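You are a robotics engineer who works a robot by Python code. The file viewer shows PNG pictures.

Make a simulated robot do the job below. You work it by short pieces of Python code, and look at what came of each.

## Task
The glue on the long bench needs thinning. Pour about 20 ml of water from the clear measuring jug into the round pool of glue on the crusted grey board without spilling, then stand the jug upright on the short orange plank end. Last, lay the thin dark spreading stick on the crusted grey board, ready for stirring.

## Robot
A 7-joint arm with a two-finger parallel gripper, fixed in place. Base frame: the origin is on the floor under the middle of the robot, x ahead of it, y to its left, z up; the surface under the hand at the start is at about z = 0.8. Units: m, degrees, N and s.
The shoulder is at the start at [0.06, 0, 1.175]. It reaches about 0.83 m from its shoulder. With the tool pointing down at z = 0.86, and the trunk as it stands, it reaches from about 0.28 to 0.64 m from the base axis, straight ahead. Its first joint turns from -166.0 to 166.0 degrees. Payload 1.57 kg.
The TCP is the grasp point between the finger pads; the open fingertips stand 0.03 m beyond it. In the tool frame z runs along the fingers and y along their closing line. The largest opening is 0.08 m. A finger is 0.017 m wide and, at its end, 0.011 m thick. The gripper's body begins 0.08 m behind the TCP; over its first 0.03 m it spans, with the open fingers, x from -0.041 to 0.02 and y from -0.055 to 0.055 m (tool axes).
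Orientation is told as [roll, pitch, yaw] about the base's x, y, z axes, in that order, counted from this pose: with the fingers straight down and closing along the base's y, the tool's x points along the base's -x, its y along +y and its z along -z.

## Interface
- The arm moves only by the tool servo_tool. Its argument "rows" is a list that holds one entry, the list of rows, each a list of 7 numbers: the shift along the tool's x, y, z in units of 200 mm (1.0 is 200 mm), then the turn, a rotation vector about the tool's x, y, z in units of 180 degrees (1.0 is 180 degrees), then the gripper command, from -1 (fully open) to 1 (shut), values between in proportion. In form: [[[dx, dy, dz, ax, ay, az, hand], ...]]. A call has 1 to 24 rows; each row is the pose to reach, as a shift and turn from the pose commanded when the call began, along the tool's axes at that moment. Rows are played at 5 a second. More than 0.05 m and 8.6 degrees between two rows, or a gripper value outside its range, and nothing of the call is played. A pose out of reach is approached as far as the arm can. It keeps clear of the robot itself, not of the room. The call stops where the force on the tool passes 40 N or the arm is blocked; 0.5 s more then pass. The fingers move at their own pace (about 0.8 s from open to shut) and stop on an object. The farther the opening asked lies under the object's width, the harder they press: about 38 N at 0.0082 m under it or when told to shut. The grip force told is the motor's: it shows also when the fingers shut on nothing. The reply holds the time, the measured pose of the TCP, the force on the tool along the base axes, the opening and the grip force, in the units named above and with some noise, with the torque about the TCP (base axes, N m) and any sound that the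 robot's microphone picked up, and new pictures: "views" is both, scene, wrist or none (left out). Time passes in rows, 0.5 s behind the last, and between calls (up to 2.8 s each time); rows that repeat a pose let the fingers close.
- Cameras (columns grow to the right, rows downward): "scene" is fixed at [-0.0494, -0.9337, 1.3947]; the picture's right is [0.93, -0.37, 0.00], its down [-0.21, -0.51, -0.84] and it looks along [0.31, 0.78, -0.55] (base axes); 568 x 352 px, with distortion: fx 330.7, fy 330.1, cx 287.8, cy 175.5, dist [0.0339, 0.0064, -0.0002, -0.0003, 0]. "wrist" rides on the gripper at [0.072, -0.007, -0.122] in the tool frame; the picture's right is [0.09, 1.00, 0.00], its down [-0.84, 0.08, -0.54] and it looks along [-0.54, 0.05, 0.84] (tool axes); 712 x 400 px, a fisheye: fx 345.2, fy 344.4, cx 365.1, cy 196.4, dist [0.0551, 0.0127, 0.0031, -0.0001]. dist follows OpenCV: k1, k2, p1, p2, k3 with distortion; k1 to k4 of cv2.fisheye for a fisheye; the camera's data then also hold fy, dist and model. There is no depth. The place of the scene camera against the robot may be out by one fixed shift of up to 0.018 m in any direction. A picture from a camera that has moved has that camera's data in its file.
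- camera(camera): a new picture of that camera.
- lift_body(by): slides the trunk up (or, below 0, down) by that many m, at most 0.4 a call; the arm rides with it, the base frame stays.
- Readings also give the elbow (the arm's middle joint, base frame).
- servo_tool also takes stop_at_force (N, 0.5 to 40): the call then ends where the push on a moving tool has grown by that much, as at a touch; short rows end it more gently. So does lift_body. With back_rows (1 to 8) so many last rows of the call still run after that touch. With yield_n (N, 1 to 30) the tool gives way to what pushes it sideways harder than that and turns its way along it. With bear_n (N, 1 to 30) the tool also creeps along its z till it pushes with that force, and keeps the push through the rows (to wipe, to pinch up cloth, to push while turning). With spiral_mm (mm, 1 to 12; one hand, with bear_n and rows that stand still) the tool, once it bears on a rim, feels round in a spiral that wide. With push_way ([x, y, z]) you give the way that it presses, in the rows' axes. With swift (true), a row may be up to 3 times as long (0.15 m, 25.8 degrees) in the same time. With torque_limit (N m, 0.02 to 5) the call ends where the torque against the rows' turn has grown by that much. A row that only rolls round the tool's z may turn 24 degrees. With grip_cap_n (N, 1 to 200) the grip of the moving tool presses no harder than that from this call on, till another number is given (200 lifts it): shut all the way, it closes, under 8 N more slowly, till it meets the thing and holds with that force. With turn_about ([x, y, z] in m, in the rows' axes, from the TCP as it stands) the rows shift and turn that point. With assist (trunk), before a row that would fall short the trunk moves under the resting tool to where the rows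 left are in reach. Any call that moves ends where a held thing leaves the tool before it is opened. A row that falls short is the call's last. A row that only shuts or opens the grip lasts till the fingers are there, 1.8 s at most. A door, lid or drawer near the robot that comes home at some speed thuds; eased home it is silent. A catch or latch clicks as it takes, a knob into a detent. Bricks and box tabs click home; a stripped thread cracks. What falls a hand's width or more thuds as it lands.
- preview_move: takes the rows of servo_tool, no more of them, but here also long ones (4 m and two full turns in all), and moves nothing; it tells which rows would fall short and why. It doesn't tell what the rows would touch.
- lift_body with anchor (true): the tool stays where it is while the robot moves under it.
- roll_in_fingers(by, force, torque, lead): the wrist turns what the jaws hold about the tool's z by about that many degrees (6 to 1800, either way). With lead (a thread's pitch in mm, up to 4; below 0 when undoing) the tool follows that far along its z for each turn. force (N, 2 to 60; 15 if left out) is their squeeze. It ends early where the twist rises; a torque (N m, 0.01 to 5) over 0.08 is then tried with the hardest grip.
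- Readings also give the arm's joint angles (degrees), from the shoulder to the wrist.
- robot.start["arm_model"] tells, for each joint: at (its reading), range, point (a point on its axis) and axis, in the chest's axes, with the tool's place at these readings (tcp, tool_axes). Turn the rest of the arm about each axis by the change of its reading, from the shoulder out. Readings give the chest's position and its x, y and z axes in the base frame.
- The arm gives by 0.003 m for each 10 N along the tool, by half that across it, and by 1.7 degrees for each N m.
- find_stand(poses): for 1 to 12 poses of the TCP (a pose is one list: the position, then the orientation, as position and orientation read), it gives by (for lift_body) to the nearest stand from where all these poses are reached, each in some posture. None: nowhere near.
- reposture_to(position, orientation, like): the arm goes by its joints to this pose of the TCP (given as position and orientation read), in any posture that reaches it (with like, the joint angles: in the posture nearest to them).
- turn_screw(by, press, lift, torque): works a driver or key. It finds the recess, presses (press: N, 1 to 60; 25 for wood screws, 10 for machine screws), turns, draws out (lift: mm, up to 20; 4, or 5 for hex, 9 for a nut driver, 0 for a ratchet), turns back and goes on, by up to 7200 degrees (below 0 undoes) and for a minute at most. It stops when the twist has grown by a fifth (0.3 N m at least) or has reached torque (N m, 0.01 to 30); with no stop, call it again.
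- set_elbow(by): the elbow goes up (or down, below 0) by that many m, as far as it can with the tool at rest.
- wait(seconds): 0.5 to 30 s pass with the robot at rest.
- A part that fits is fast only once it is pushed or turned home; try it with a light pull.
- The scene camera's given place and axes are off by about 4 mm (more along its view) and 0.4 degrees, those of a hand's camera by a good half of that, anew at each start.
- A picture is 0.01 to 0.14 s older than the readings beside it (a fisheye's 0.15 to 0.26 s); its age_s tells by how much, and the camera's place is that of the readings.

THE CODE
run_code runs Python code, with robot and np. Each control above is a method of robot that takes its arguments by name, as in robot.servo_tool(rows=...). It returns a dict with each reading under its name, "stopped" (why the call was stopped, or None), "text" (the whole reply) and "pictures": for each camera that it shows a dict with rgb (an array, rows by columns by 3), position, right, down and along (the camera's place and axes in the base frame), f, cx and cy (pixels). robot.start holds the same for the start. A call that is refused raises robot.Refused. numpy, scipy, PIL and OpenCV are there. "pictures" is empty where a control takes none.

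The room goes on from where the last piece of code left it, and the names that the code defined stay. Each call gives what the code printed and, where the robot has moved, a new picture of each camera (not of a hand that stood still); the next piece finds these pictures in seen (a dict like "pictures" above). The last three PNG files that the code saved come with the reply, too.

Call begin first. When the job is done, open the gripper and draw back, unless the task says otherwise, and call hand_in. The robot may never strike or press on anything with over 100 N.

Request:
begin()

```text
The code runs in /workdir/runs/start0.
clock: 0.0
position: [0.4944, 0.0399, 1.0729]
orientation: [0.0, 0.1, 0.0]
ft_force: [0.6, 0.5, 0.4]
wrist_torque: [0.02, -0.02, 0.02]
finger_gap: 0.0801
gripper_force: 0.1
joint angles: [38.3, 86.9, -65.0, 94.3, 88.5, -115.2, 55.0]
elbow: [0.3117, -0.165, 1.1717]
trunk travel left (down, up): [-0.55, 0.44]
chest position: [-0.0005, -0.0003, 1.1747]
chest axes: [[1.0, -0.0002, 0.0], [0.0002, 1.0, 0.0], [0.0, 0.0, 1.0]]
at 0 s; pictures: scene, wrist
```

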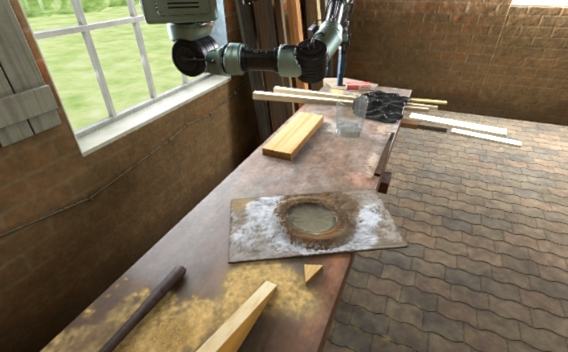

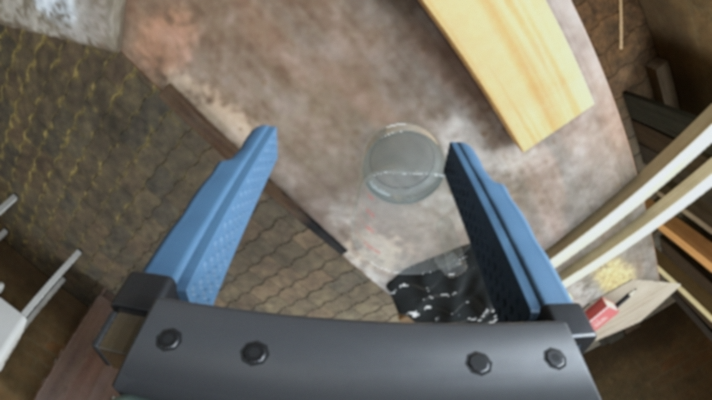

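```python
from PIL import Image
import cv2, json
s=robot.start
print(s.keys())
for k,v in s.items():
    if k not in('pictures','text'): print(k,v)
for n,p in s['pictures'].items():
    print(n,{k:v for k,v in p.items() if k!='rgb'})
def up(rgb,name,k=3,box=None):
    im=Image.fromarray(np.asarray(rgb).astype(np.uint8))
    if box: im=im.crop(box)
    im=im.resize((int(im.width*k),int(im.height*k)),Image.LANCZOS); im.save(name)
up(s['pictures']['scene']['rgb'],'a.png',3)
up(s['pictures']['scene']['rgb'],'b.png',6,(240,60,470,220))
up(s['pictures']['wrist']['rgb'],'c.png',2.3)
```

```text
dict_keys(['stopped', 'text', 'clock', 'position', 'orientation', 'ft_force', 'wrist_torque', 'finger_gap', 'gripper_force', 'joint angles', 'elbow', 'trunk travel left (down, up)', 'chest position', 'chest axes', 'pictures', 'arm_model'])
stopped None
clock 0.0
position [0.4944, 0.0399, 1.0729]
orientation [0.0, 0.1, 0.0]
ft_force [0.6, 0.5, 0.4]
wrist_torque [0.02, -0.02, 0.02]
finger_gap 0.0801
gripper_force 0.1
joint angles [38.3, 86.9, -65.0, 94.3, 88.5, -115.2, 55.0]
elbow [0.3117, -0.165, 1.1717]
trunk travel left (down, up) [-0.55, 0.44]
chest position [-0.0005, -0.0003, 1.1747]
chest axes [[1.0, -0.0002, 0.0], [0.0002, 1.0, 0.0], [0.0, 0.0, 1.0]]
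arm_model {'at': [38.26, 86.86, -64.98, 94.27, 88.52, -115.17, 54.99], 'range': [[-164.0, 164.0], [-66.0, 124.0], [-147.0, 147.0], [2.0, 147.0], [-164.0, 164.0], [-115.0, 115.0], [-172.0, 172.0]], 'point': [[0.06, 0.0, 0.09], [0.06, 0.0, 0.0], [0.1306, -0.0556, -0.0049], [0.3127, -0.1644, -0.0037], [0.3875, -0.1103, 0.0364], [0.4935, 0.0409, 0.1232], [0.4935, 0.0409, 0.0532]], 'axis': [[0.0, 0.0, -1.0], [-0.6192, -0.7852, 0.0], [0.784, -0.6183, -0.0549], [-0.2228, -0.3629, 0.9048], [0.5194, 0.7412, 0.4252], [0.8189, -0.5739, 0.0001], [0.0, -0.0001, -1.0]], 'slides': [False, False, False, False, False, False, False], 'tcp': [0.4935, 0.0409, -0.1018], 'tool_axes': [[-1.0, 0.0002, 0.0], [0.0002, 1.0, -0.0001], [0.0, -0.0001, -1.0]]}
scene {'position': array([-0.0494, -0.9337,  1.3947]), 'right': array([ 0.9276, -0.3736,  0.    ]), 'down': array([-0.2051, -0.5093, -0.8358]), 'along': array([ 0.3123,  0.7753, -0.5491]), 'f': 330.7, 'cx': 287.8, 'cy': 175.5, 'fy': 330.1, 'dist': array([ 0.0339,  0.0064, -0.0002, -0.0003,  0.    ]), 'model': 'radial', 'age_s': 0.07}
wrist {'position': array([0.4218, 0.0346, 1.1948]), 'right': array([-0.0906,  0.9959,  0.0012]), 'down': array([0.8371, 0.0756, 0.5417]), 'along': array([ 0.5394,  0.0501, -0.8406]), 'f': 345.2, 'cx': 365.1, 'cy': 196.4, 'fy': 344.4, 'dist': array([ 0.0551,  0.0127,  0.0031, -0.0001]), 'model': 'fisheye', 'age_s': 0.226}
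at 0 s; pictures: a.png, b.png, c.png
```

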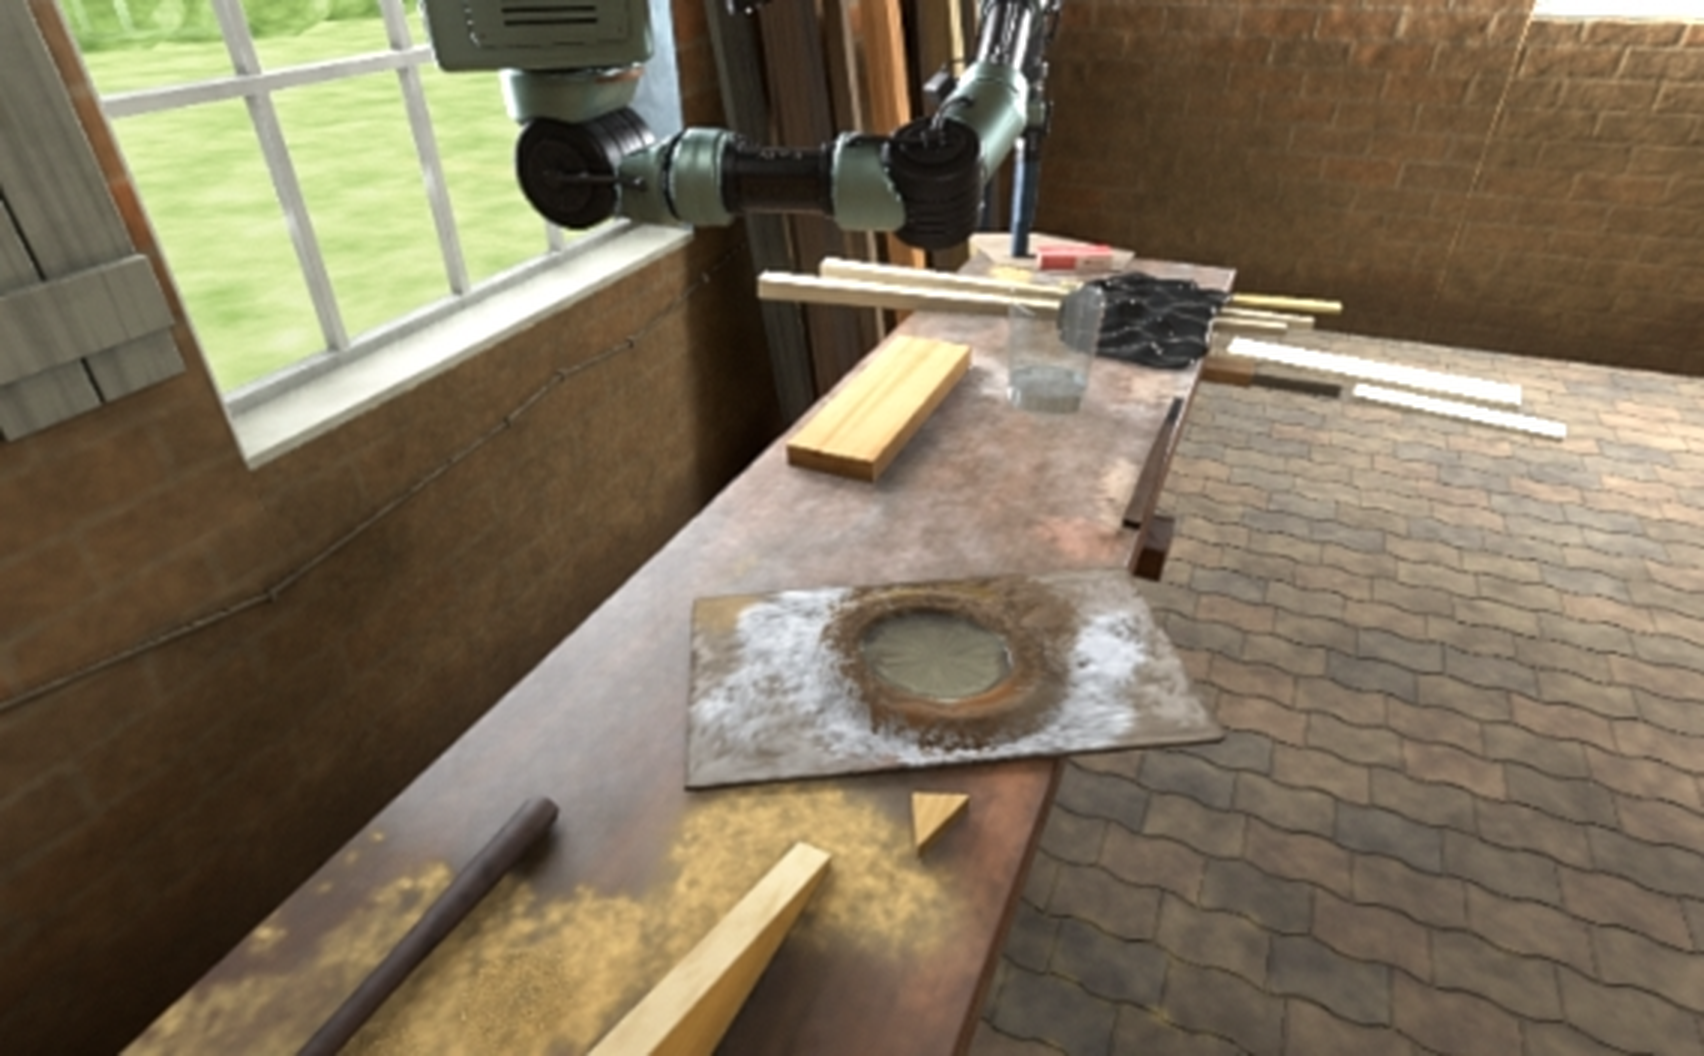

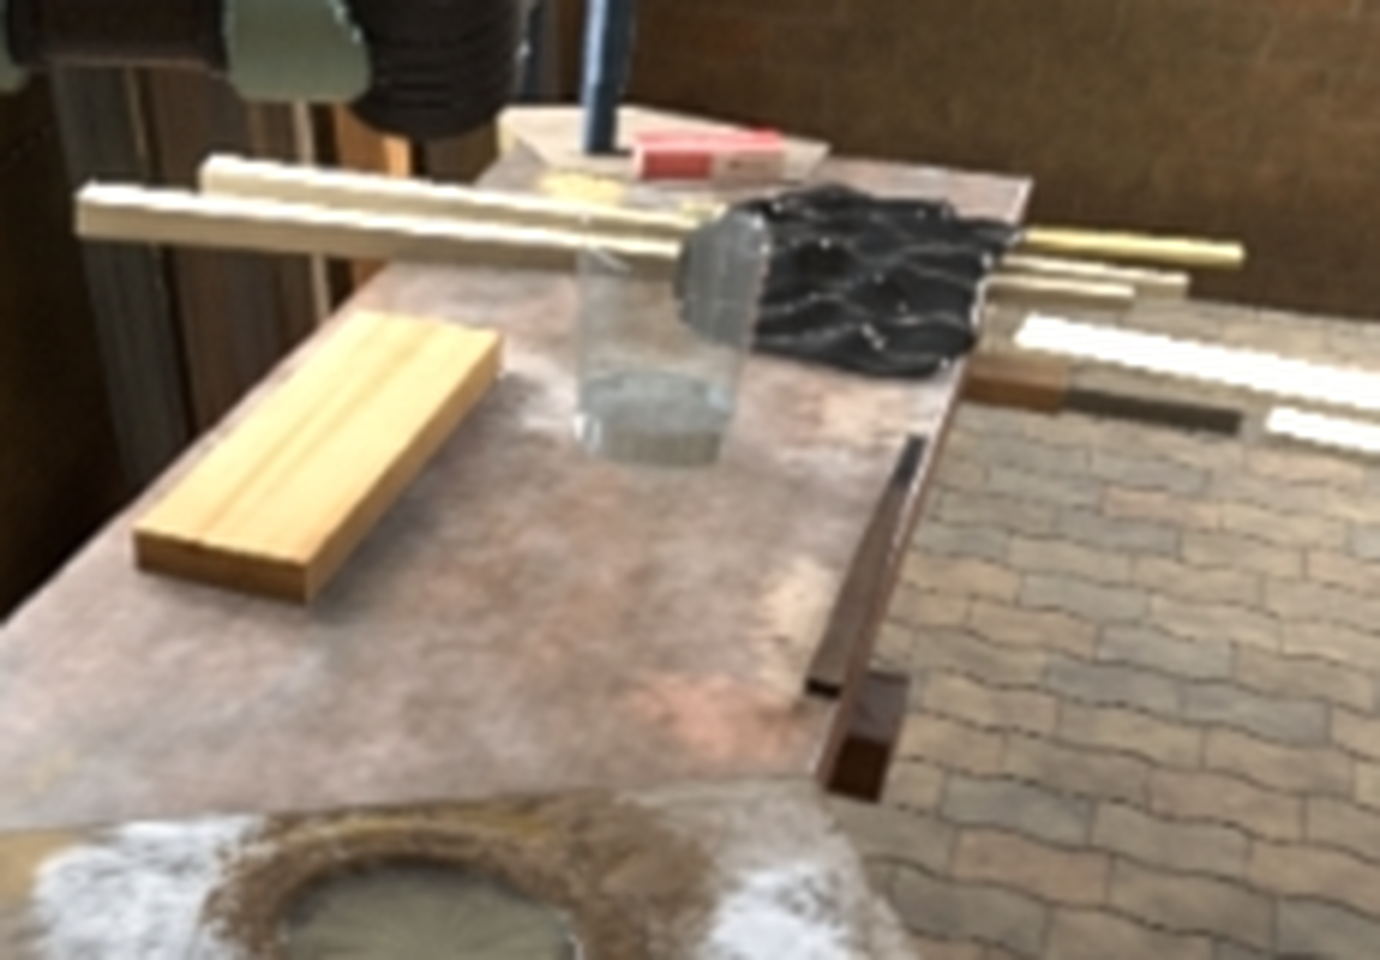

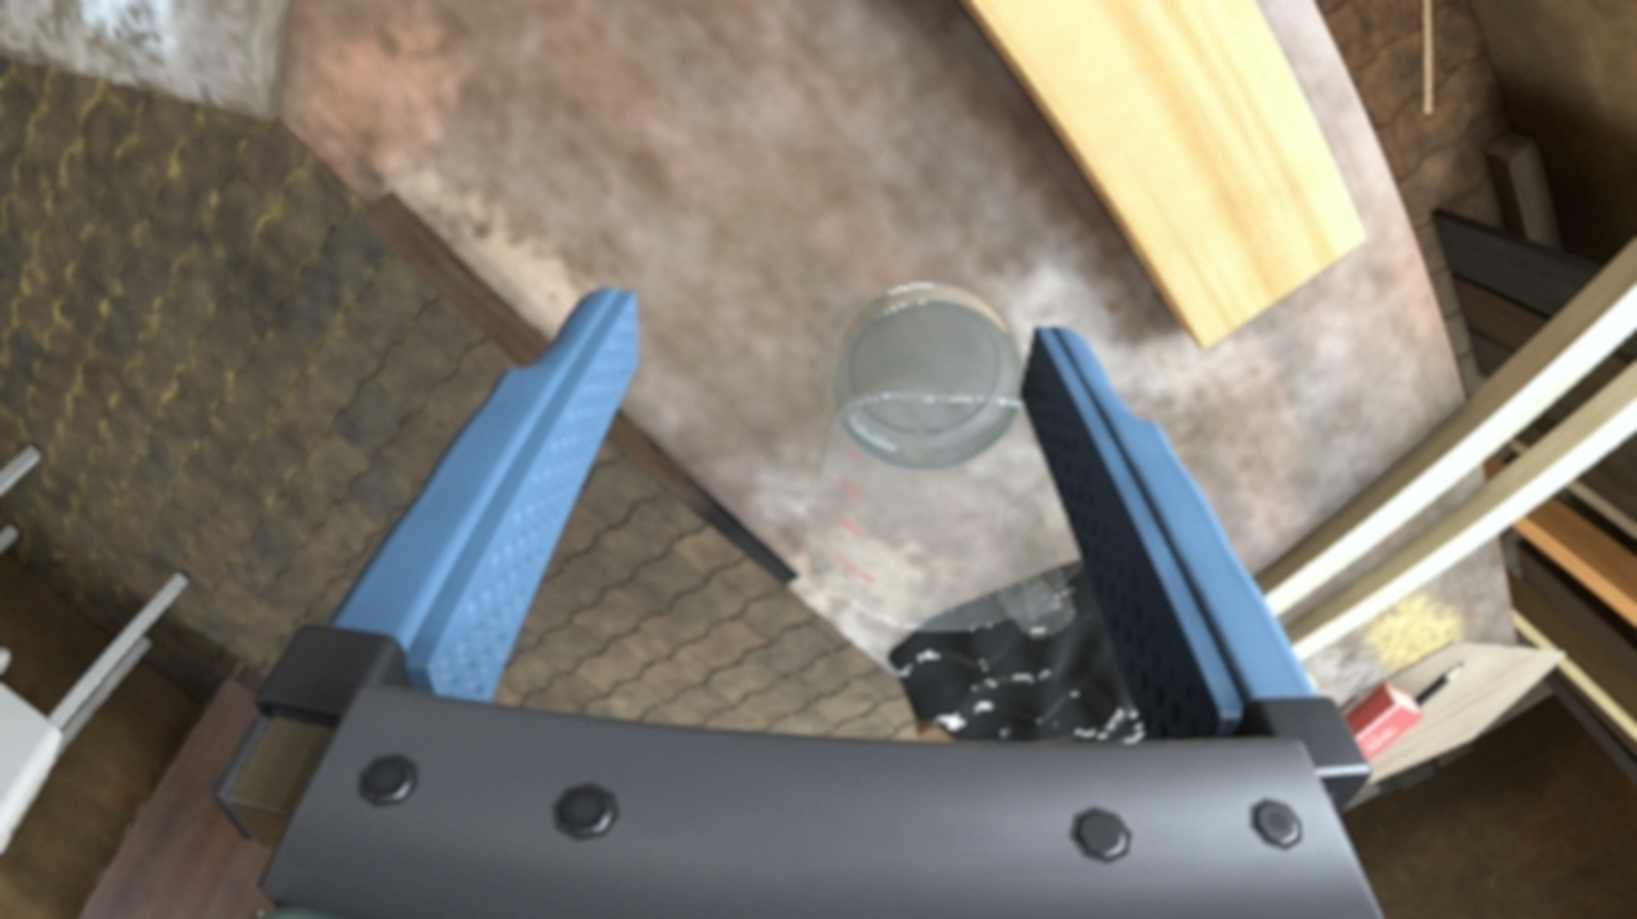

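```python
from scipy.spatial.transform import Rotation as Rot
np.set_printoptions(precision=4,suppress=True)
def K(p): return np.array([[p['f'],0,p['cx']],[0,p['fy'],p['cy']],[0,0,1.]])
def Rc(p): return np.array([p['right'],p['down'],p['along']])
def ray(p,uv):
    uv=np.array(uv,float).reshape(-1,1,2)
    if p['model']=='fisheye':
        x=(uv[:,0,0]-p['cx'])/p['f']; y=(uv[:,0,1]-p['cy'])/p['fy']; td=np.hypot(x,y); t=td.copy(); k=p['dist']
        for i in range(20):
            t=t-(t*(1+k[0]*t**2+k[1]*t**4+k[2]*t**6+k[3]*t**8)-td)/(1+3*k[0]*t**2+5*k[1]*t**4+7*k[2]*t**6+9*k[3]*t**8)
        s_=np.sin(t)/np.maximum(td,1e-9)
        d=np.stack([x*s_,y*s_,np.cos(t)],1)
    else:
        n=cv2.undistortPoints(uv,K(p),np.array(p['dist']))[:,0]
        d=np.c_[n,np.ones(len(n))]; d/=np.linalg.norm(d,axis=1)[:,None]
    return d@Rc(p)
def proj(p,P):
    P=np.array(P,float).reshape(-1,3); c=(P-p['position'])@Rc(p).T
    if p['model']=='fisheye':
        r=np.hypot(c[:,0],c[:,1]); t=np.arctan2(r,c[:,2]); k=p['dist']
        td=t*(1+k[0]*t**2+k[1]*t**4+k[2]*t**6+k[3]*t**8)
        return np.stack([p['cx']+p['f']*td*c[:,0]/np.maximum(r,1e-9),p['cy']+p['fy']*td*c[:,1]/np.maximum(r,1e-9)],1)
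    return cv2.projectPoints(c,np.zeros(3),np.zeros(3),K(p),np.array(p['dist']))[0][:,0]
def onz(p,uv,z):
    d=ray(p,uv); t=(z-p['position'][2])/d[:,2]; return p['position']+d*t[:,None]
def tri(obs):
    A=np.zeros((3,3));b=np.zeros(3)
    for p,uv in obs:
        d=ray(p,uv)[0]; M=np.eye(3)-np.outer(d,d); A+=M; b+=M@p['position']
    X=np.linalg.solve(A,b)
    return X,[np.round(proj(p,X)[0]-uv,1) for p,uv in obs]
S0=s['pictures']['scene'];W0=s['pictures']['wrist']
def sc(u,v,k=3,o=(0,0)): return ((u+.5)/k-.5+o[0],(v+.5)/k-.5+o[1])
print('plank corner far right',tri([(S0,sc(502,335,6,(240,60))),(W0,sc(1207,347,2.3))]))
print('plank corner far left',tri([(S0,sc(362,312,6,(240,60))),(W0,sc(1365,238,2.3))]))
print('stick far',tri([(S0,sc(915,437,6,(240,60))),(W0,sc(792,580,2.3))]))
print('stick near',tri([(S0,sc(822,685,6,(240,60))),(W0,sc(381,200,2.3))]))
for n,uv in dict(jug=(1047,397),pool=(935,655),b1=(695,598),b2=(1128,572),b3=(1225,737),b4=(686,787),pl1=(788,462),pl2=(875,480),e1=(1060,762),e2=(1200,375),e3=(965,1056),f1=(120,1056),f2=(910,315)).items():
    print(n,onz(S0,sc(*uv),0.8))
print(onz(W0,sc(925,365,2.3),0.8))
```

```text
plank corner far right (array([0.5791, 0.2428, 0.8305]), [array([-1.9,  0.3]), array([-3.7,  5.6])])
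plank corner far left (array([0.5012, 0.3114, 0.8365]), [array([-1.7, -0.3]), array([-4.4,  4.3])])
stick far (array([0.7865, 0.0339, 0.8023]), [array([-1.5,  1.2]), array([-1.2,  4.5])])
stick near (array([ 0.5417, -0.2068,  0.8088]), [array([-3.1,  1.2]), array([-3.1,  7.7])])
jug [[0.6409 0.114  0.8   ]]
pool [[ 0.2693 -0.315   0.8   ]]
b1 [[ 0.087  -0.1492  0.8   ]]
b2 [[ 0.5072 -0.2712  0.8   ]]
b3 [[ 0.4464 -0.4963  0.8   ]]
b4 [[ 0.0223 -0.3841  0.8   ]]
pl1 [[0.257  0.0751 0.8   ]]
pl2 [[ 0.3385 -0.004   0.8   ]]
e1 [[ 0.3061 -0.4703  0.8   ]]
e2 [[0.8774 0.094  0.8   ]]
e3 [[ 0.1289 -0.6524  0.8   ]]
f1 [[-0.3332 -0.4591  0.8   ]]
f2 [[0.5915 0.46   0.8   ]]
[[0.6133 0.0997 0.8   ]]
at 0 s; pictures: none, as the robot has not moved
```

```python
R0=np.diag([-1.,1,-1])
def ori2R(o): return Rot.from_euler('xyz',o,degrees=True).as_matrix()@R0
def R2ori(R): return Rot.from_matrix(R@R0.T).as_euler('xyz',degrees=True)
class St: pass
st=St(); st.last=s; st.p=np.array(s['position']); st.R=ori2R([0,0,0]); st.g=-1
PICS={'S0':S0,'W0':W0}
def show(r,extra=''):
    print(extra,'t',r.get('clock'),'pos',r['position'],'ori',r['orientation'],'F',r['ft_force'],'T',r['wrist_torque'],'gap',r['finger_gap'],'gf',r['gripper_force'],'q',r['joint angles'],'elb',r['elbow'],'chest',r['chest position'][2],'STOP' if r['stopped'] else '',r['stopped'] or '')
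    for l in r['text'].split('\n'):
        if any(w in l.lower() for w in('sound','heard','short','thud','click')): print('   >>',l)
def sync(r):
    st.last=r; st.p=np.array(r['position']); st.R=ori2R(r['orientation'])
def mkrows(poses,p0=None,Rr=None):
    p0=st.p if p0 is None else p0; Rr=st.R if Rr is None else Rr
    return [list(map(float,np.r_[Rr.T@(p-p0)/0.2,Rot.from_matrix(Rr.T@R).as_rotvec()/np.pi,g])) for p,R,g in poses]
def interp(p0,Ra,p1,Rb,g,step=0.03,ang=6,ease=False):
    rv=Rot.from_matrix(Ra.T@Rb).as_rotvec()
    n=max(np.linalg.norm(p1-p0)/step,np.degrees(np.linalg.norm(rv))/ang,1)
    n=int(np.ceil(n*(1.57 if ease else 1)))
    ts=np.arange(1,n+1)/n
    if ease: ts=(1-np.cos(np.pi*ts))/2
    return [(p0+(p1-p0)*t,Ra@Rot.from_rotvec(rv*t).as_matrix(),g) for t in ts]
def play(poses,views=None,quiet=False,**kw):
    r=None
    for i in range(0,len(poses),24):
        ch=poses[i:i+24]
        a=dict(kw)
        if views and i+24>=len(poses): a['views']=views
        r=robot.servo_tool(rows=[mkrows(ch)],**a)
        st.last=r; st.g=ch[-1][2]
        e=np.linalg.norm(np.array(r['position'])-ch[-1][0]); ea=np.degrees(Rot.from_matrix(ori2R(r['orientation']).T@ch[-1][1]).magnitude())
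        if r['stopped'] or e>0.008 or ea>3:
            sync(r); show(r,'!! err %.4f %.1f'%(e,ea)); print(r['text']); r['bad']=True; return r
        st.p=ch[-1][0].copy(); st.R=ch[-1][1].copy()
    if not quiet: show(r)
    r['bad']=False
    return r
def move(p=None,R=None,g=None,step=0.03,ang=6,ease=False,**kw):
    p=st.p if p is None else np.array(p,float); R=st.R if R is None else (ori2R(R) if np.shape(R)==(3,) else R); g=st.g if g is None else g
    return play(interp(st.p,st.R,p,R,g,step,ang,ease),**kw)
def prev(p,R):
    R=ori2R(R) if np.shape(R)==(3,) else R
    rows=mkrows(interp(st.p,st.R,np.array(p,float),R,st.g,0.08,15))
    r=robot.preview_move(rows=[rows]); print(r['text']); return r
def snap(name,cam='wrist'):
    r=robot.camera(camera=cam); PICS[name]=r['pictures'][cam]; return PICS[name]
prev([0.45,0.1,1.12],[0,0,0])
prev([0.55,0.0,1.12],[0,0,45])
prev([0.45,0.0,1.1],[0,-20,45])
prev([0.55,0.2,1.1],[0,0,-30])
```

```text
every row is in reach
every row is in reach
every row is in reach
every row is in reach
at 0 s; pictures: scene, wrist
```

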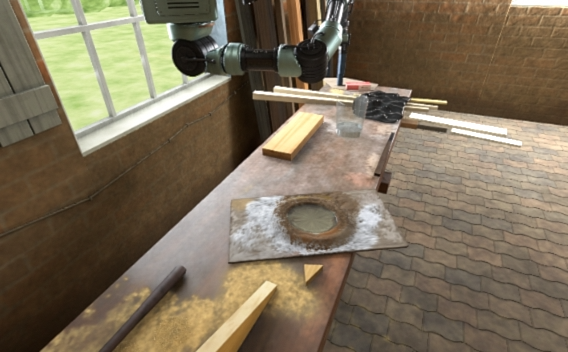

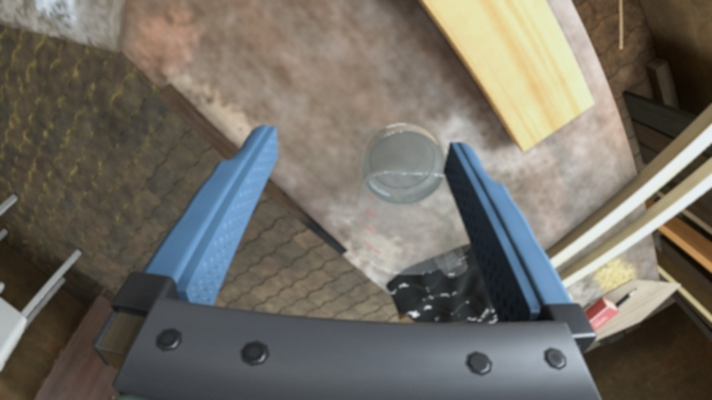

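```python
move([0.60,0.10,1.09],[0,0,0])
p=snap('W1'); up(p['rgb'],'a.png',2.3)
move([0.66,0.12,1.09],[0,0,0])
p=snap('W2'); up(p['rgb'],'b.png',2.3)
```

```text
t 1.5 pos [0.5982, 0.1015, 1.0905] ori [0.0, 0.2, 0.0] F [0.0, -0.6, -0.1] T [0.05, 0.0, 0.0] gap 0.0801 gf 0.2 q [15.7, 101.6, -80.9, 51.5, 93.6, -104.4, 37.1] elb [0.3503, -0.0494, 1.2426] chest 1.1749  
!! err 0.0259 0.2 t 2.5 pos [0.6348, 0.1141, 1.0905] ori [0.0, 0.2, 0.1] F [-0.8, -0.9, 0.5] T [-0.02, 0.03, -0.02] gap 0.0801 gf 0.1 q [-3.9, 103.6, -89.6, 14.1, 93.1, -103.4, 18.4] elb [0.3493, 0.0517, 1.2442] chest 1.1745  
   >> out of reach, approached as far as the arm can: row 2 (row 2: the arm is stretched; short by 0.003 m and 0.0 degrees)
clock: 2.5
position: [0.6348, 0.1141, 1.0905]
orientation: [0.0, 0.2, 0.1]
ft_force: [-0.8, -0.9, 0.5]
wrist_torque: [-0.02, 0.03, -0.02]
finger_gap: 0.0801
gripper_force: 0.1
joint angles: [-3.9, 103.6, -89.6, 14.1, 93.1, -103.4, 18.4]
elbow: [0.3493, 0.0517, 1.2442]
out of reach, approached as far as the arm can: row 2 (row 2: the arm is stretched; short by 0.003 m and 0.0 degrees)
joints allow a turn about the tool's z of: [160.0, -190.0]
trunk travel left (down, up): [-0.55, 0.44]
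chest position: [-0.0005, -0.0001, 1.1745]
chest axes: [[1.0, 0.0, 0.0], [0.0, 1.0, -0.0002], [0.0, 0.0002, 1.0]]
at 2 s; pictures: scene, wrist, a.png, b.png
```

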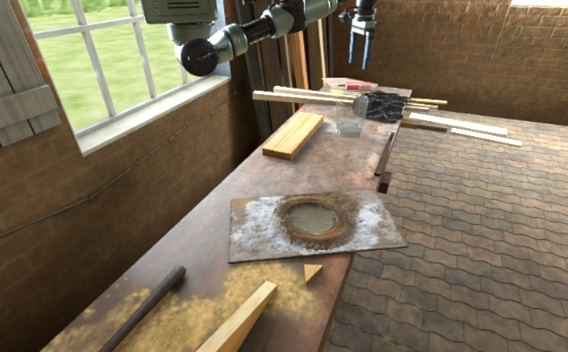

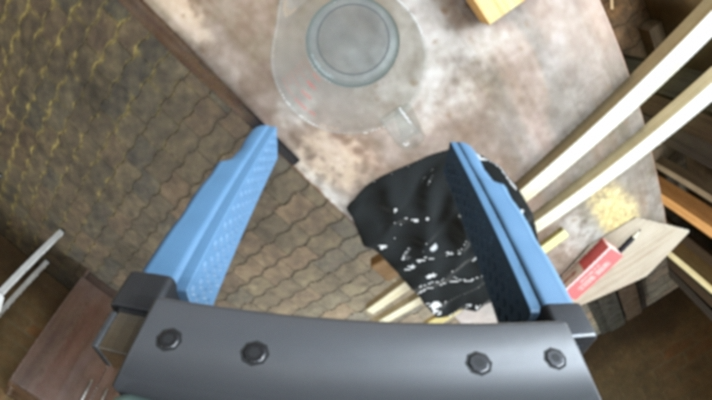

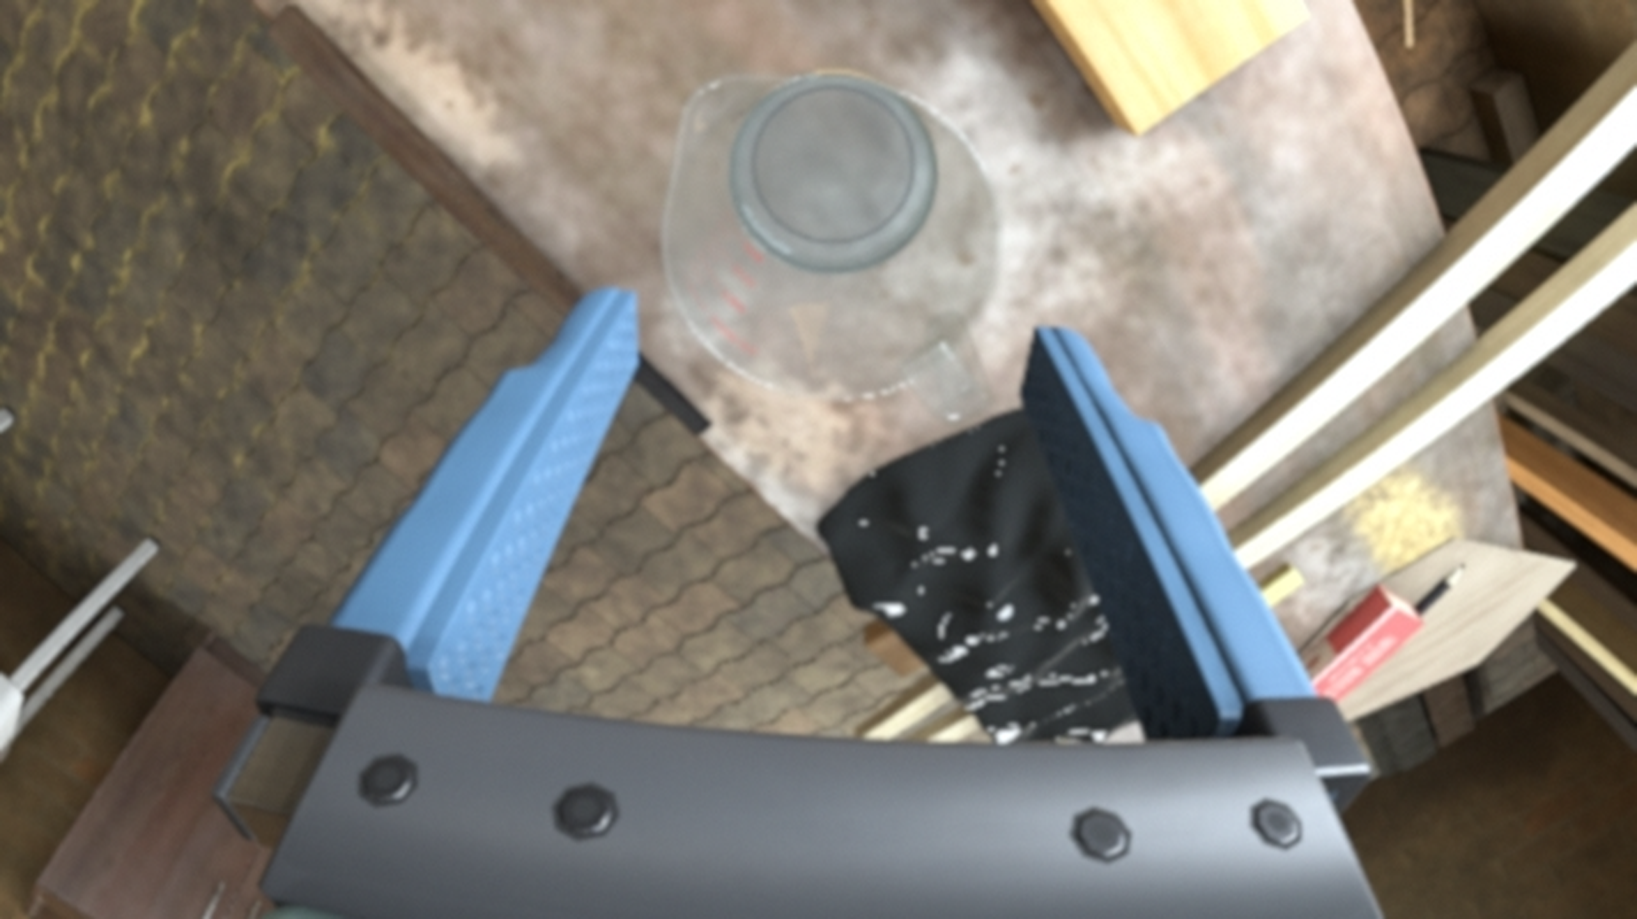

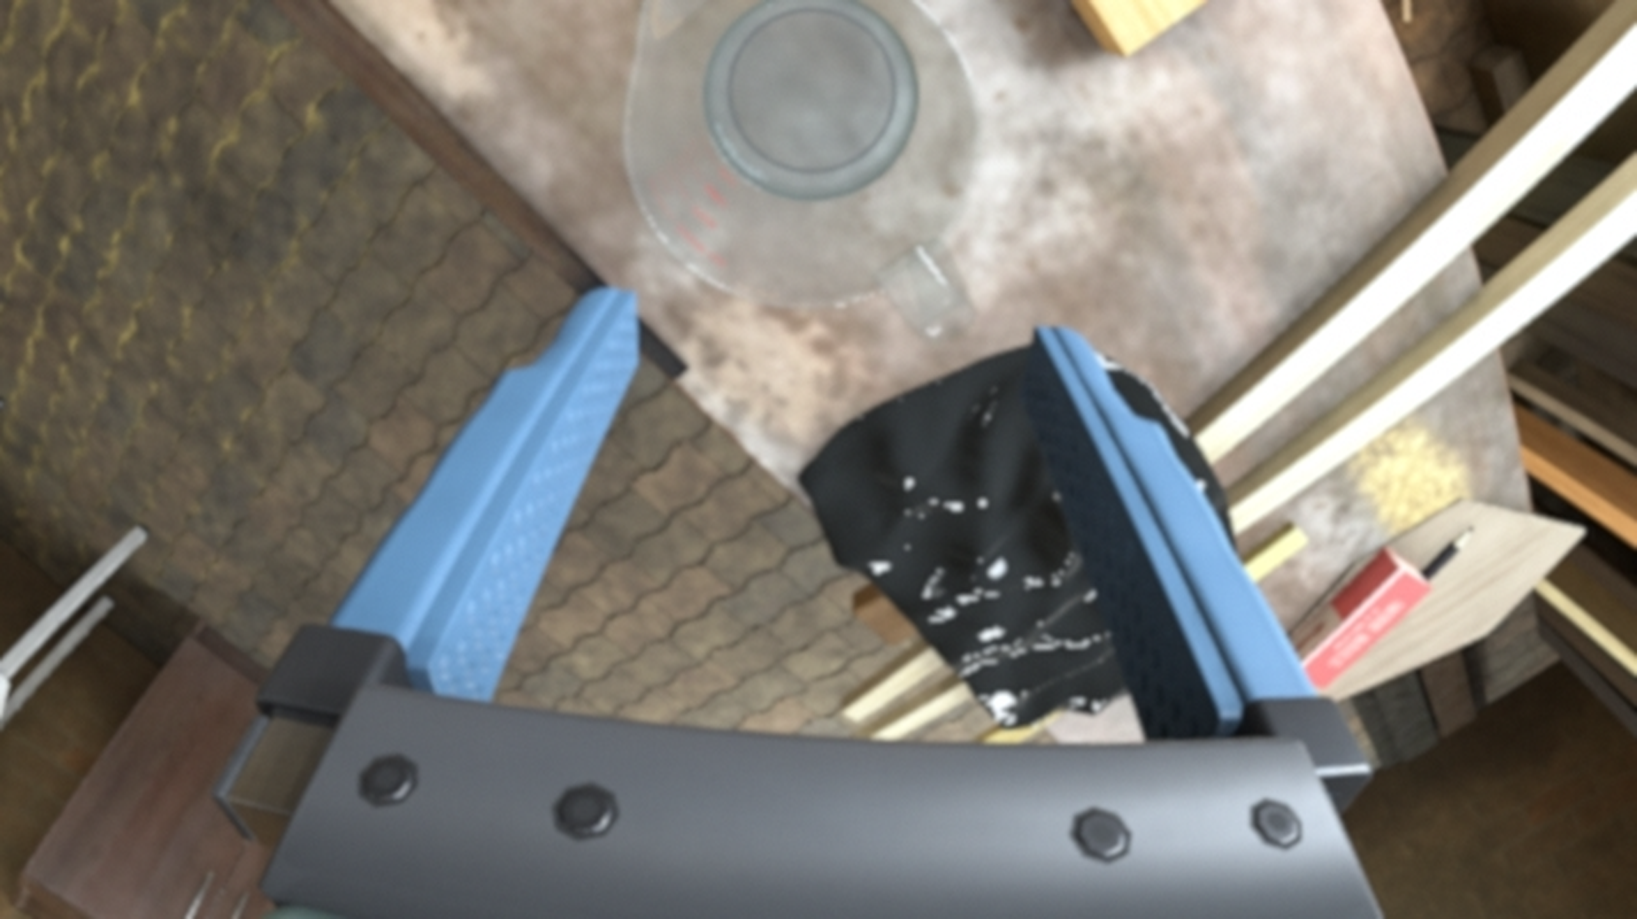

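```python
def snap(name,cam='wrist',w=0.6):
    if w: r=robot.wait(seconds=w)
    r=robot.camera(camera=cam); PICS[name]=r['pictures'][cam]; return PICS[name]
r=robot.wait(seconds=5); print(r['text'])
move([0.55,0.12,1.09],[0,0,0])
prev([0.50,0.24,1.03],[0,-15,-45])
```

```text
clock: 7.5
position: [0.6353, 0.1136, 1.0906]
orientation: [0.0, 0.1, 0.0]
ft_force: [0.7, -0.8, 0.7]
mean force: [-0.04, 0.14, 0.0]
wrist_torque: [-0.02, -0.01, 0.03]
finger_gap: 0.0801
gripper_force: 0.0
joint angles: [-3.8, 103.6, -89.6, 14.3, 93.0, -103.3, 18.5]
elbow: [0.3475, 0.0498, 1.2463]
trunk travel left (down, up): [-0.55, 0.44]
chest position: [-0.0005, -0.0003, 1.1745]
chest axes: [[1.0, 0.0, 0.0], [0.0, 1.0, 0.0], [0.0, 0.0, 1.0]]
 t 9.0 pos [0.5488, 0.1202, 1.0901] ori [-0.2, -0.2, -0.2] F [-0.3, 0.7, 0.5] T [-0.03, -0.02, 0.01] gap 0.0801 gf 0.0 q [22.9, 102.1, -80.3, 71.6, 98.6, -102.8, 50.8] elb [0.3392, -0.088, 1.242] chest 1.1745  
every row is in reach
at 9 s; pictures: scene, wrist
```

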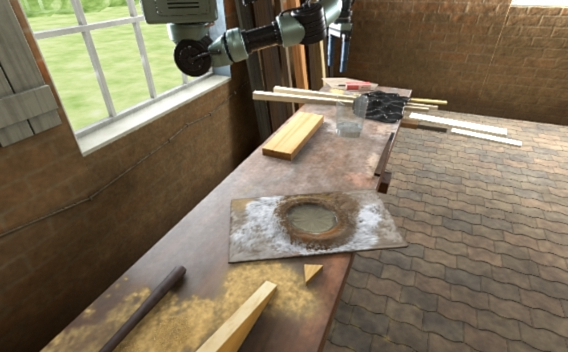

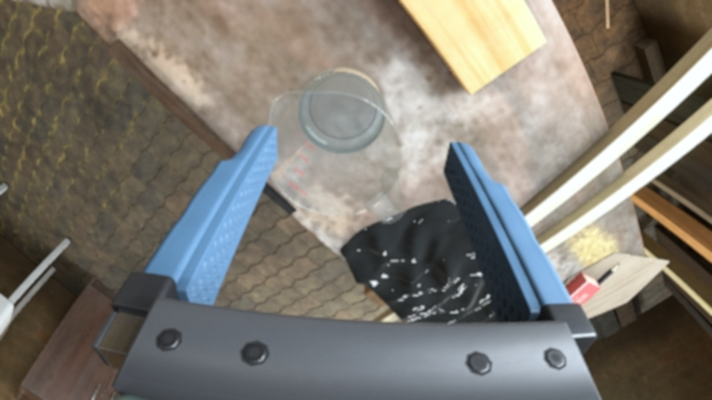

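```python
p=snap('W3')
move([0.48,0.24,1.08],[0,-15,-45])
p=snap('W4'); up(p['rgb'],'a.png',2.3)
move([0.49,0.235,0.96],[0,-22,-45])
p=snap('W5'); up(p['rgb'],'b.png',2.3)
```

```text
t 11.7 pos [0.4813, 0.2393, 1.0781] ori [0.4, -15.2, -45.1] F [0.2, 0.3, 0.0] T [-0.01, -0.02, 0.02] gap 0.0801 gf 0.0 q [7.1, 106.8, -87.0, 84.0, 93.1, -102.4, 121.1] elb [0.35, -0.0021, 1.2664] chest 1.1746  
 t 13.7 pos [0.4944, 0.2344, 0.9573] ori [0.4, -22.3, -45.0] F [0.0, -0.2, 0.2] T [0.02, 0.01, 0.01] gap 0.0801 gf 0.0 q [5.1, 96.9, -98.8, 88.0, 79.5, -94.8, 127.4] elb [0.3582, -0.0006, 1.2064] chest 1.175
at 14 s; pictures: scene, wrist, a.png, b.png
```

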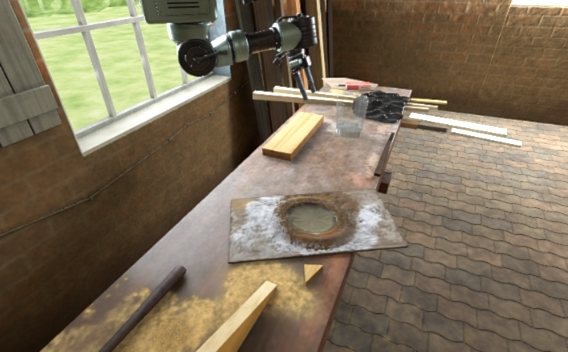

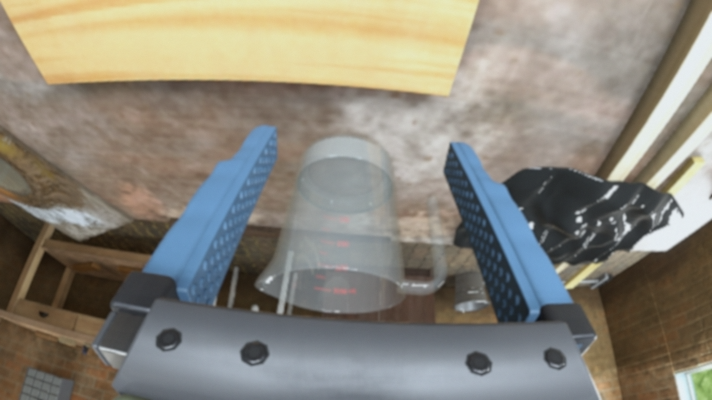

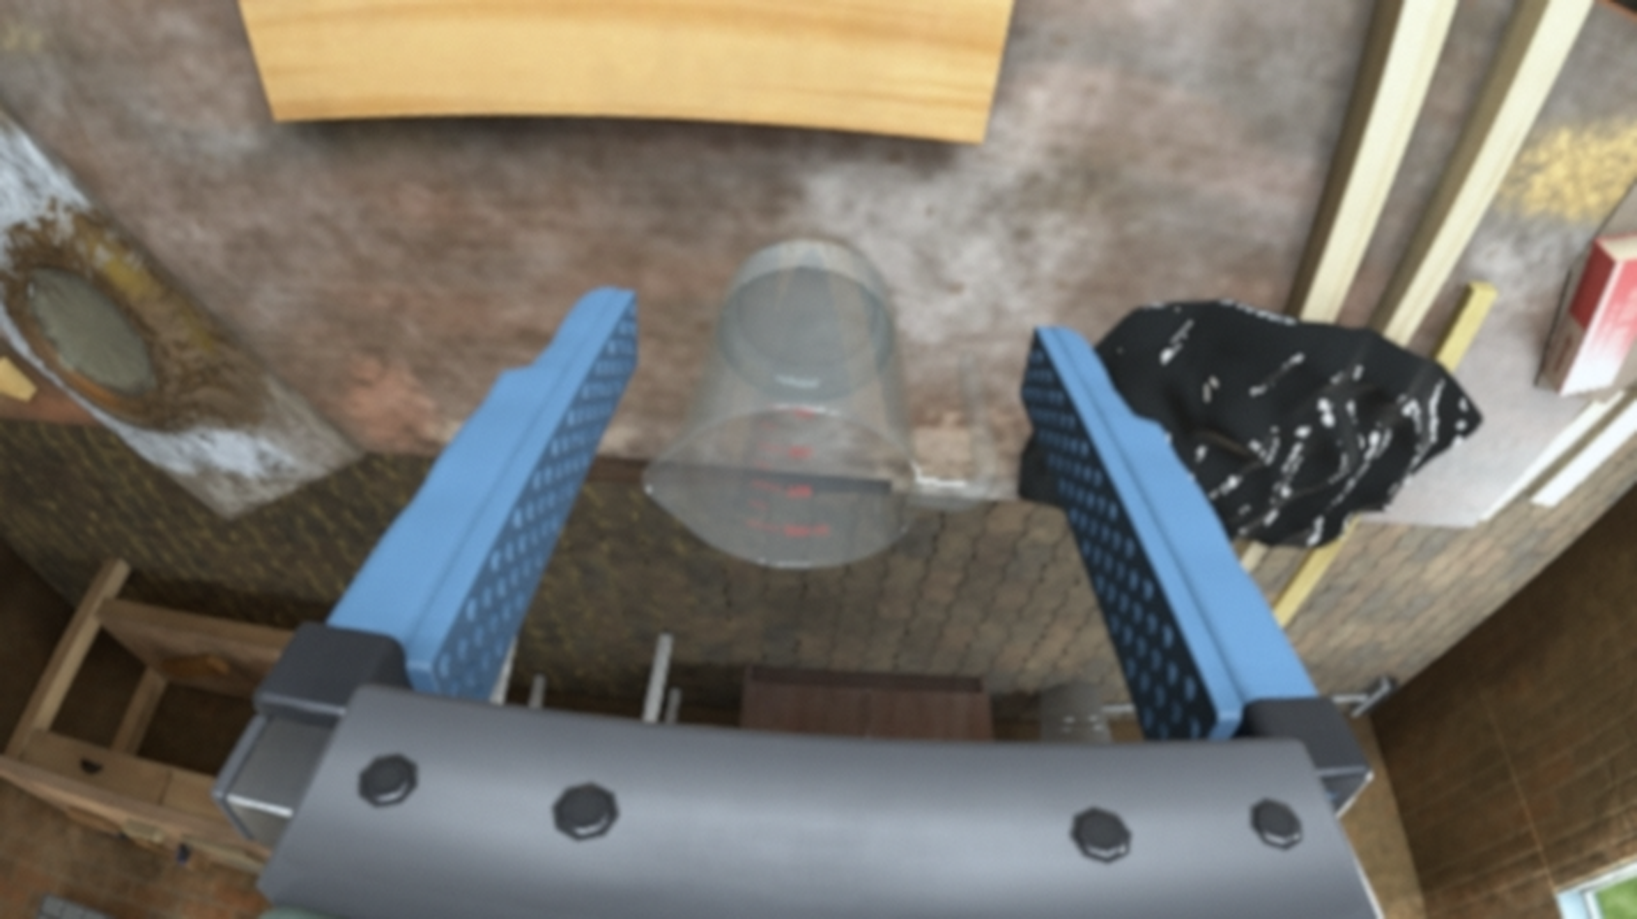

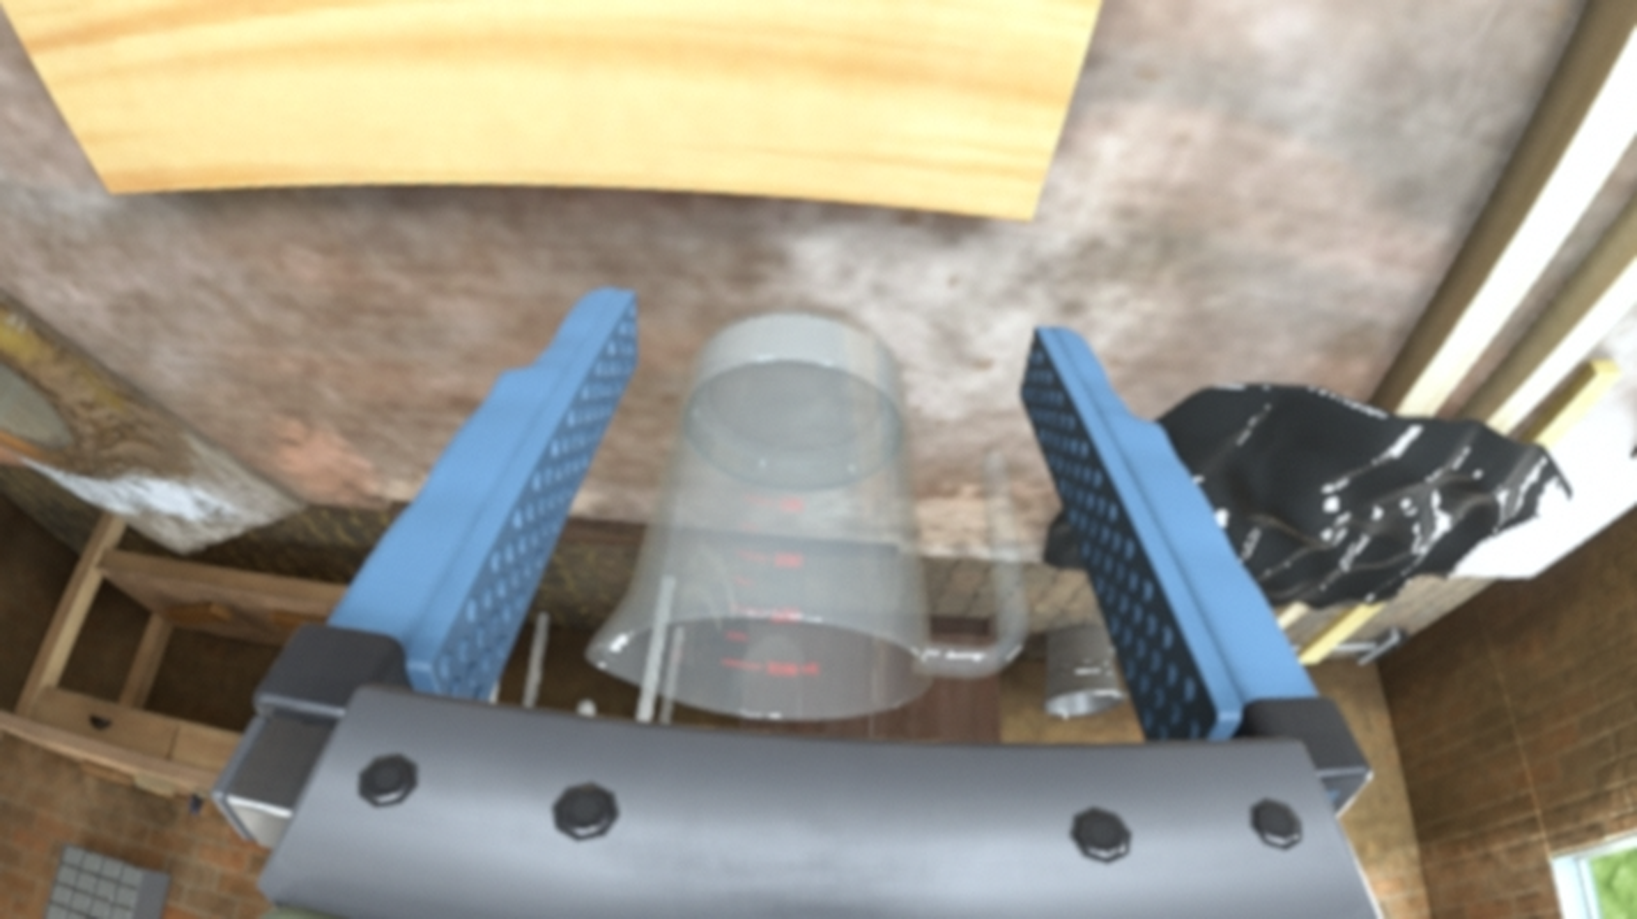

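```python
def snapn(name,n=8,cam='wrist',w=0.6):
    if w: robot.wait(seconds=w)
    ps=[robot.camera(camera=cam)['pictures'][cam] for i in range(n)]
    p=dict(ps[0]); p['rgb']=np.mean([q['rgb'].astype(np.float32) for q in ps],0)
    for k in('position','right','down','along'): p[k]=np.mean([q[k] for q in ps],0)
    U,_,Vt=np.linalg.svd(Rc(p)); M=U@Vt; p['right'],p['down'],p['along']=M
    PICS[name]=p; return p
def samp(p,P):
    sh=P.shape[:-1]; uv=proj(p,P.reshape(-1,3)).reshape(*sh,2).astype(np.float32)
    return cv2.remap(p['rgb'].astype(np.float32),uv[...,0],uv[...,1],cv2.INTER_CUBIC)
def plane(p,O,eu,ev,ur,vr,res=0.0002,name=None,grid=0.01,gain=1.0,sharp=0,marks=None):
    # picture on plane O+u*eu+v*ev, v up
    us=np.arange(ur[0],ur[1],res); vs=np.arange(vr[1],vr[0],-res)
    P=np.array(O)+us[None,:,None]*np.array(eu)+vs[:,None,None]*np.array(ev)
    im=samp(p,P)
    if sharp: im=im+1.5*(im-cv2.GaussianBlur(im,(0,0),sharp))
    m=im.mean(); im=np.clip((im-m)*gain+(m if gain==1 else 128),0,255).astype(np.uint8).copy()
    if grid:
        for u in np.arange(np.ceil(ur[0]/grid),ur[1]/grid)*grid:
            x=int(round((u-ur[0])/res)); cv2.line(im,(x,0),(x,12),(255,255,0),1); cv2.putText(im,'%d'%round(u*1000),(x-12,26),0,0.4,(255,255,0),1)
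            for v in np.arange(np.ceil(vr[0]/grid),vr[1]/grid)*grid:
                y=int(round((vr[1]-v)/res)); cv2.circle(im,(x,y),1,(255,255,0),-1)
        for v in np.arange(np.ceil(vr[0]/grid),vr[1]/grid)*grid:
            y=int(round((vr[1]-v)/res)); cv2.line(im,(0,y),(12,y),(255,255,0),1); cv2.putText(im,'%d'%round(v*1000),(14,y+4),0,0.4,(255,255,0),1)
    if name: Image.fromarray(im).save(name)
    return im
p=snapn('W5',10)
print(p['position'])
print(tri([(PICS['W1'],sc(697,88,2.3)),(PICS['W4'],sc(646,487,2.3)),(PICS['W5'],sc(588,657,2.3))]))
print('handle end',tri([(PICS['W1'],sc(972,410,2.3)),(PICS['W2'],sc(952,327,2.3)),(PICS['W5'],sc(1022,650,2.3))]))
print('plank corner',tri([(W0,sc(1207,347,2.3)),(PICS['W1'],sc(1138,134,2.3)),(PICS['W2'],sc(1125,56,2.3)),(PICS['W4'],sc(982,143,2.3)),(PICS['W5'],sc(1032,220,2.3))]))
print('plank corner',tri([(W0,sc(1365,238,2.3)),(PICS['W1'],sc(1309,17,2.3))]))
print('plank corner',tri([(PICS['W4'],sc(277,122,2.3)),(PICS['W5'],sc(112,193,2.3))]))
print('water c',tri([(W0,sc(930,383,2.3)),(PICS['W1'],sc(833,175,2.3)),(PICS['W2'],sc(811,96,2.3)),(PICS['W4'],sc(804,333,2.3)),(PICS['W5'],sc(793,424,2.3))]))
print('stick far',tri([(W0,sc(792,580,2.3)),(PICS['W1'],sc(703,430,2.3)),(PICS['W2'],sc(678,375,2.3)),(PICS['W4'],sc(891,486,2.3)),(PICS['W5'],sc(898,552,2.3))]))
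```

```text
[0.4079 0.3092 1.0443]
(array([0.563 , 0.0492, 0.9438]), [array([-0.4, -0.7]), array([-1.1, -0.2]), array([2. , 0.4])])
handle end (array([0.686 , 0.1649, 0.9261]), [array([ 1.1, -0.7]), array([0.9, 2.8]), array([-2.7, -0.8])])
plank corner (array([0.5743, 0.2463, 0.8266]), [array([-1.3,  1.1]), array([ 0.6, -1.9]), array([1. , 1.1]), array([-0.3, -0.1]), array([-0.2, -0.3])])
plank corner (array([0.499 , 0.3306, 0.8166]), [array([-0.4,  0. ]), array([ 0.4, -0.1])])
plank corner (array([ 0.3178, -0.0063,  0.8317]), [array([-0.4, -0.5]), array([0.6, 0.7])])
water c (array([0.6141, 0.099 , 0.8225]), [array([-1.2,  0.9]), array([ 0.7, -3. ]), array([0.1, 0.9]), array([0.4, 0.7]), array([ 0.6, -0.3])])
stick far (array([0.7844, 0.0332, 0.7954]), [array([-1.3,  0.5]), array([ 0.7, -2.1]), array([1. , 0.4]), array([0.1, 1.6]), array([ 0.4, -0.8])])
at 15 s; pictures: scene, wrist
```

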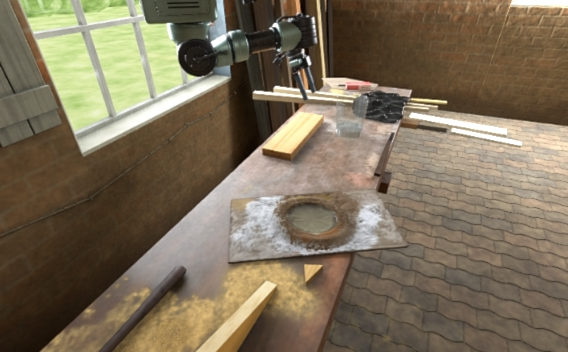

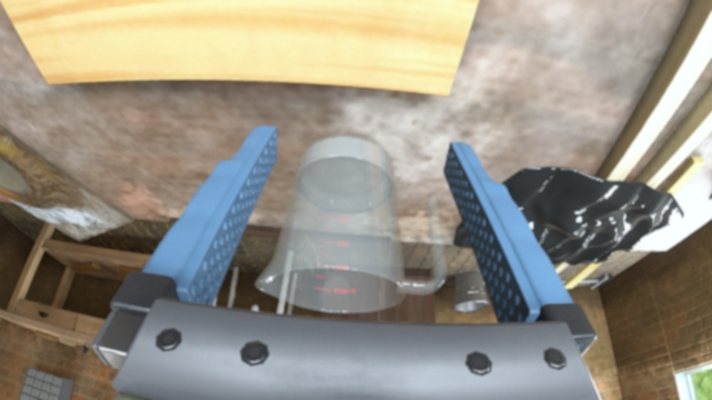

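```python
a=np.radians(43.5); eh=np.array([np.cos(a),np.sin(a),0]); en=np.array([-eh[1],eh[0],0]); ez=np.array([0,0,1.])
C=np.array([0.614,0.099,0])
plane(PICS['W5'],C,eh,ez,(-0.1,0.13),(0.76,0.98),0.0002,'a.png',gain=2.2,sharp=8);
plane(PICS['W1'],C+ez*0.944,eh,en,(-0.1,0.13),(-0.09,0.09),0.0002,'b.png',gain=2.2,sharp=6);
plane(PICS['W5'],C-en*0.052,eh,ez,(-0.07,0.07),(0.78,0.96),0.00016,'c.png',gain=2.5,sharp=10);
```

```text
at 15 s; pictures: a.png, b.png, c.png
```

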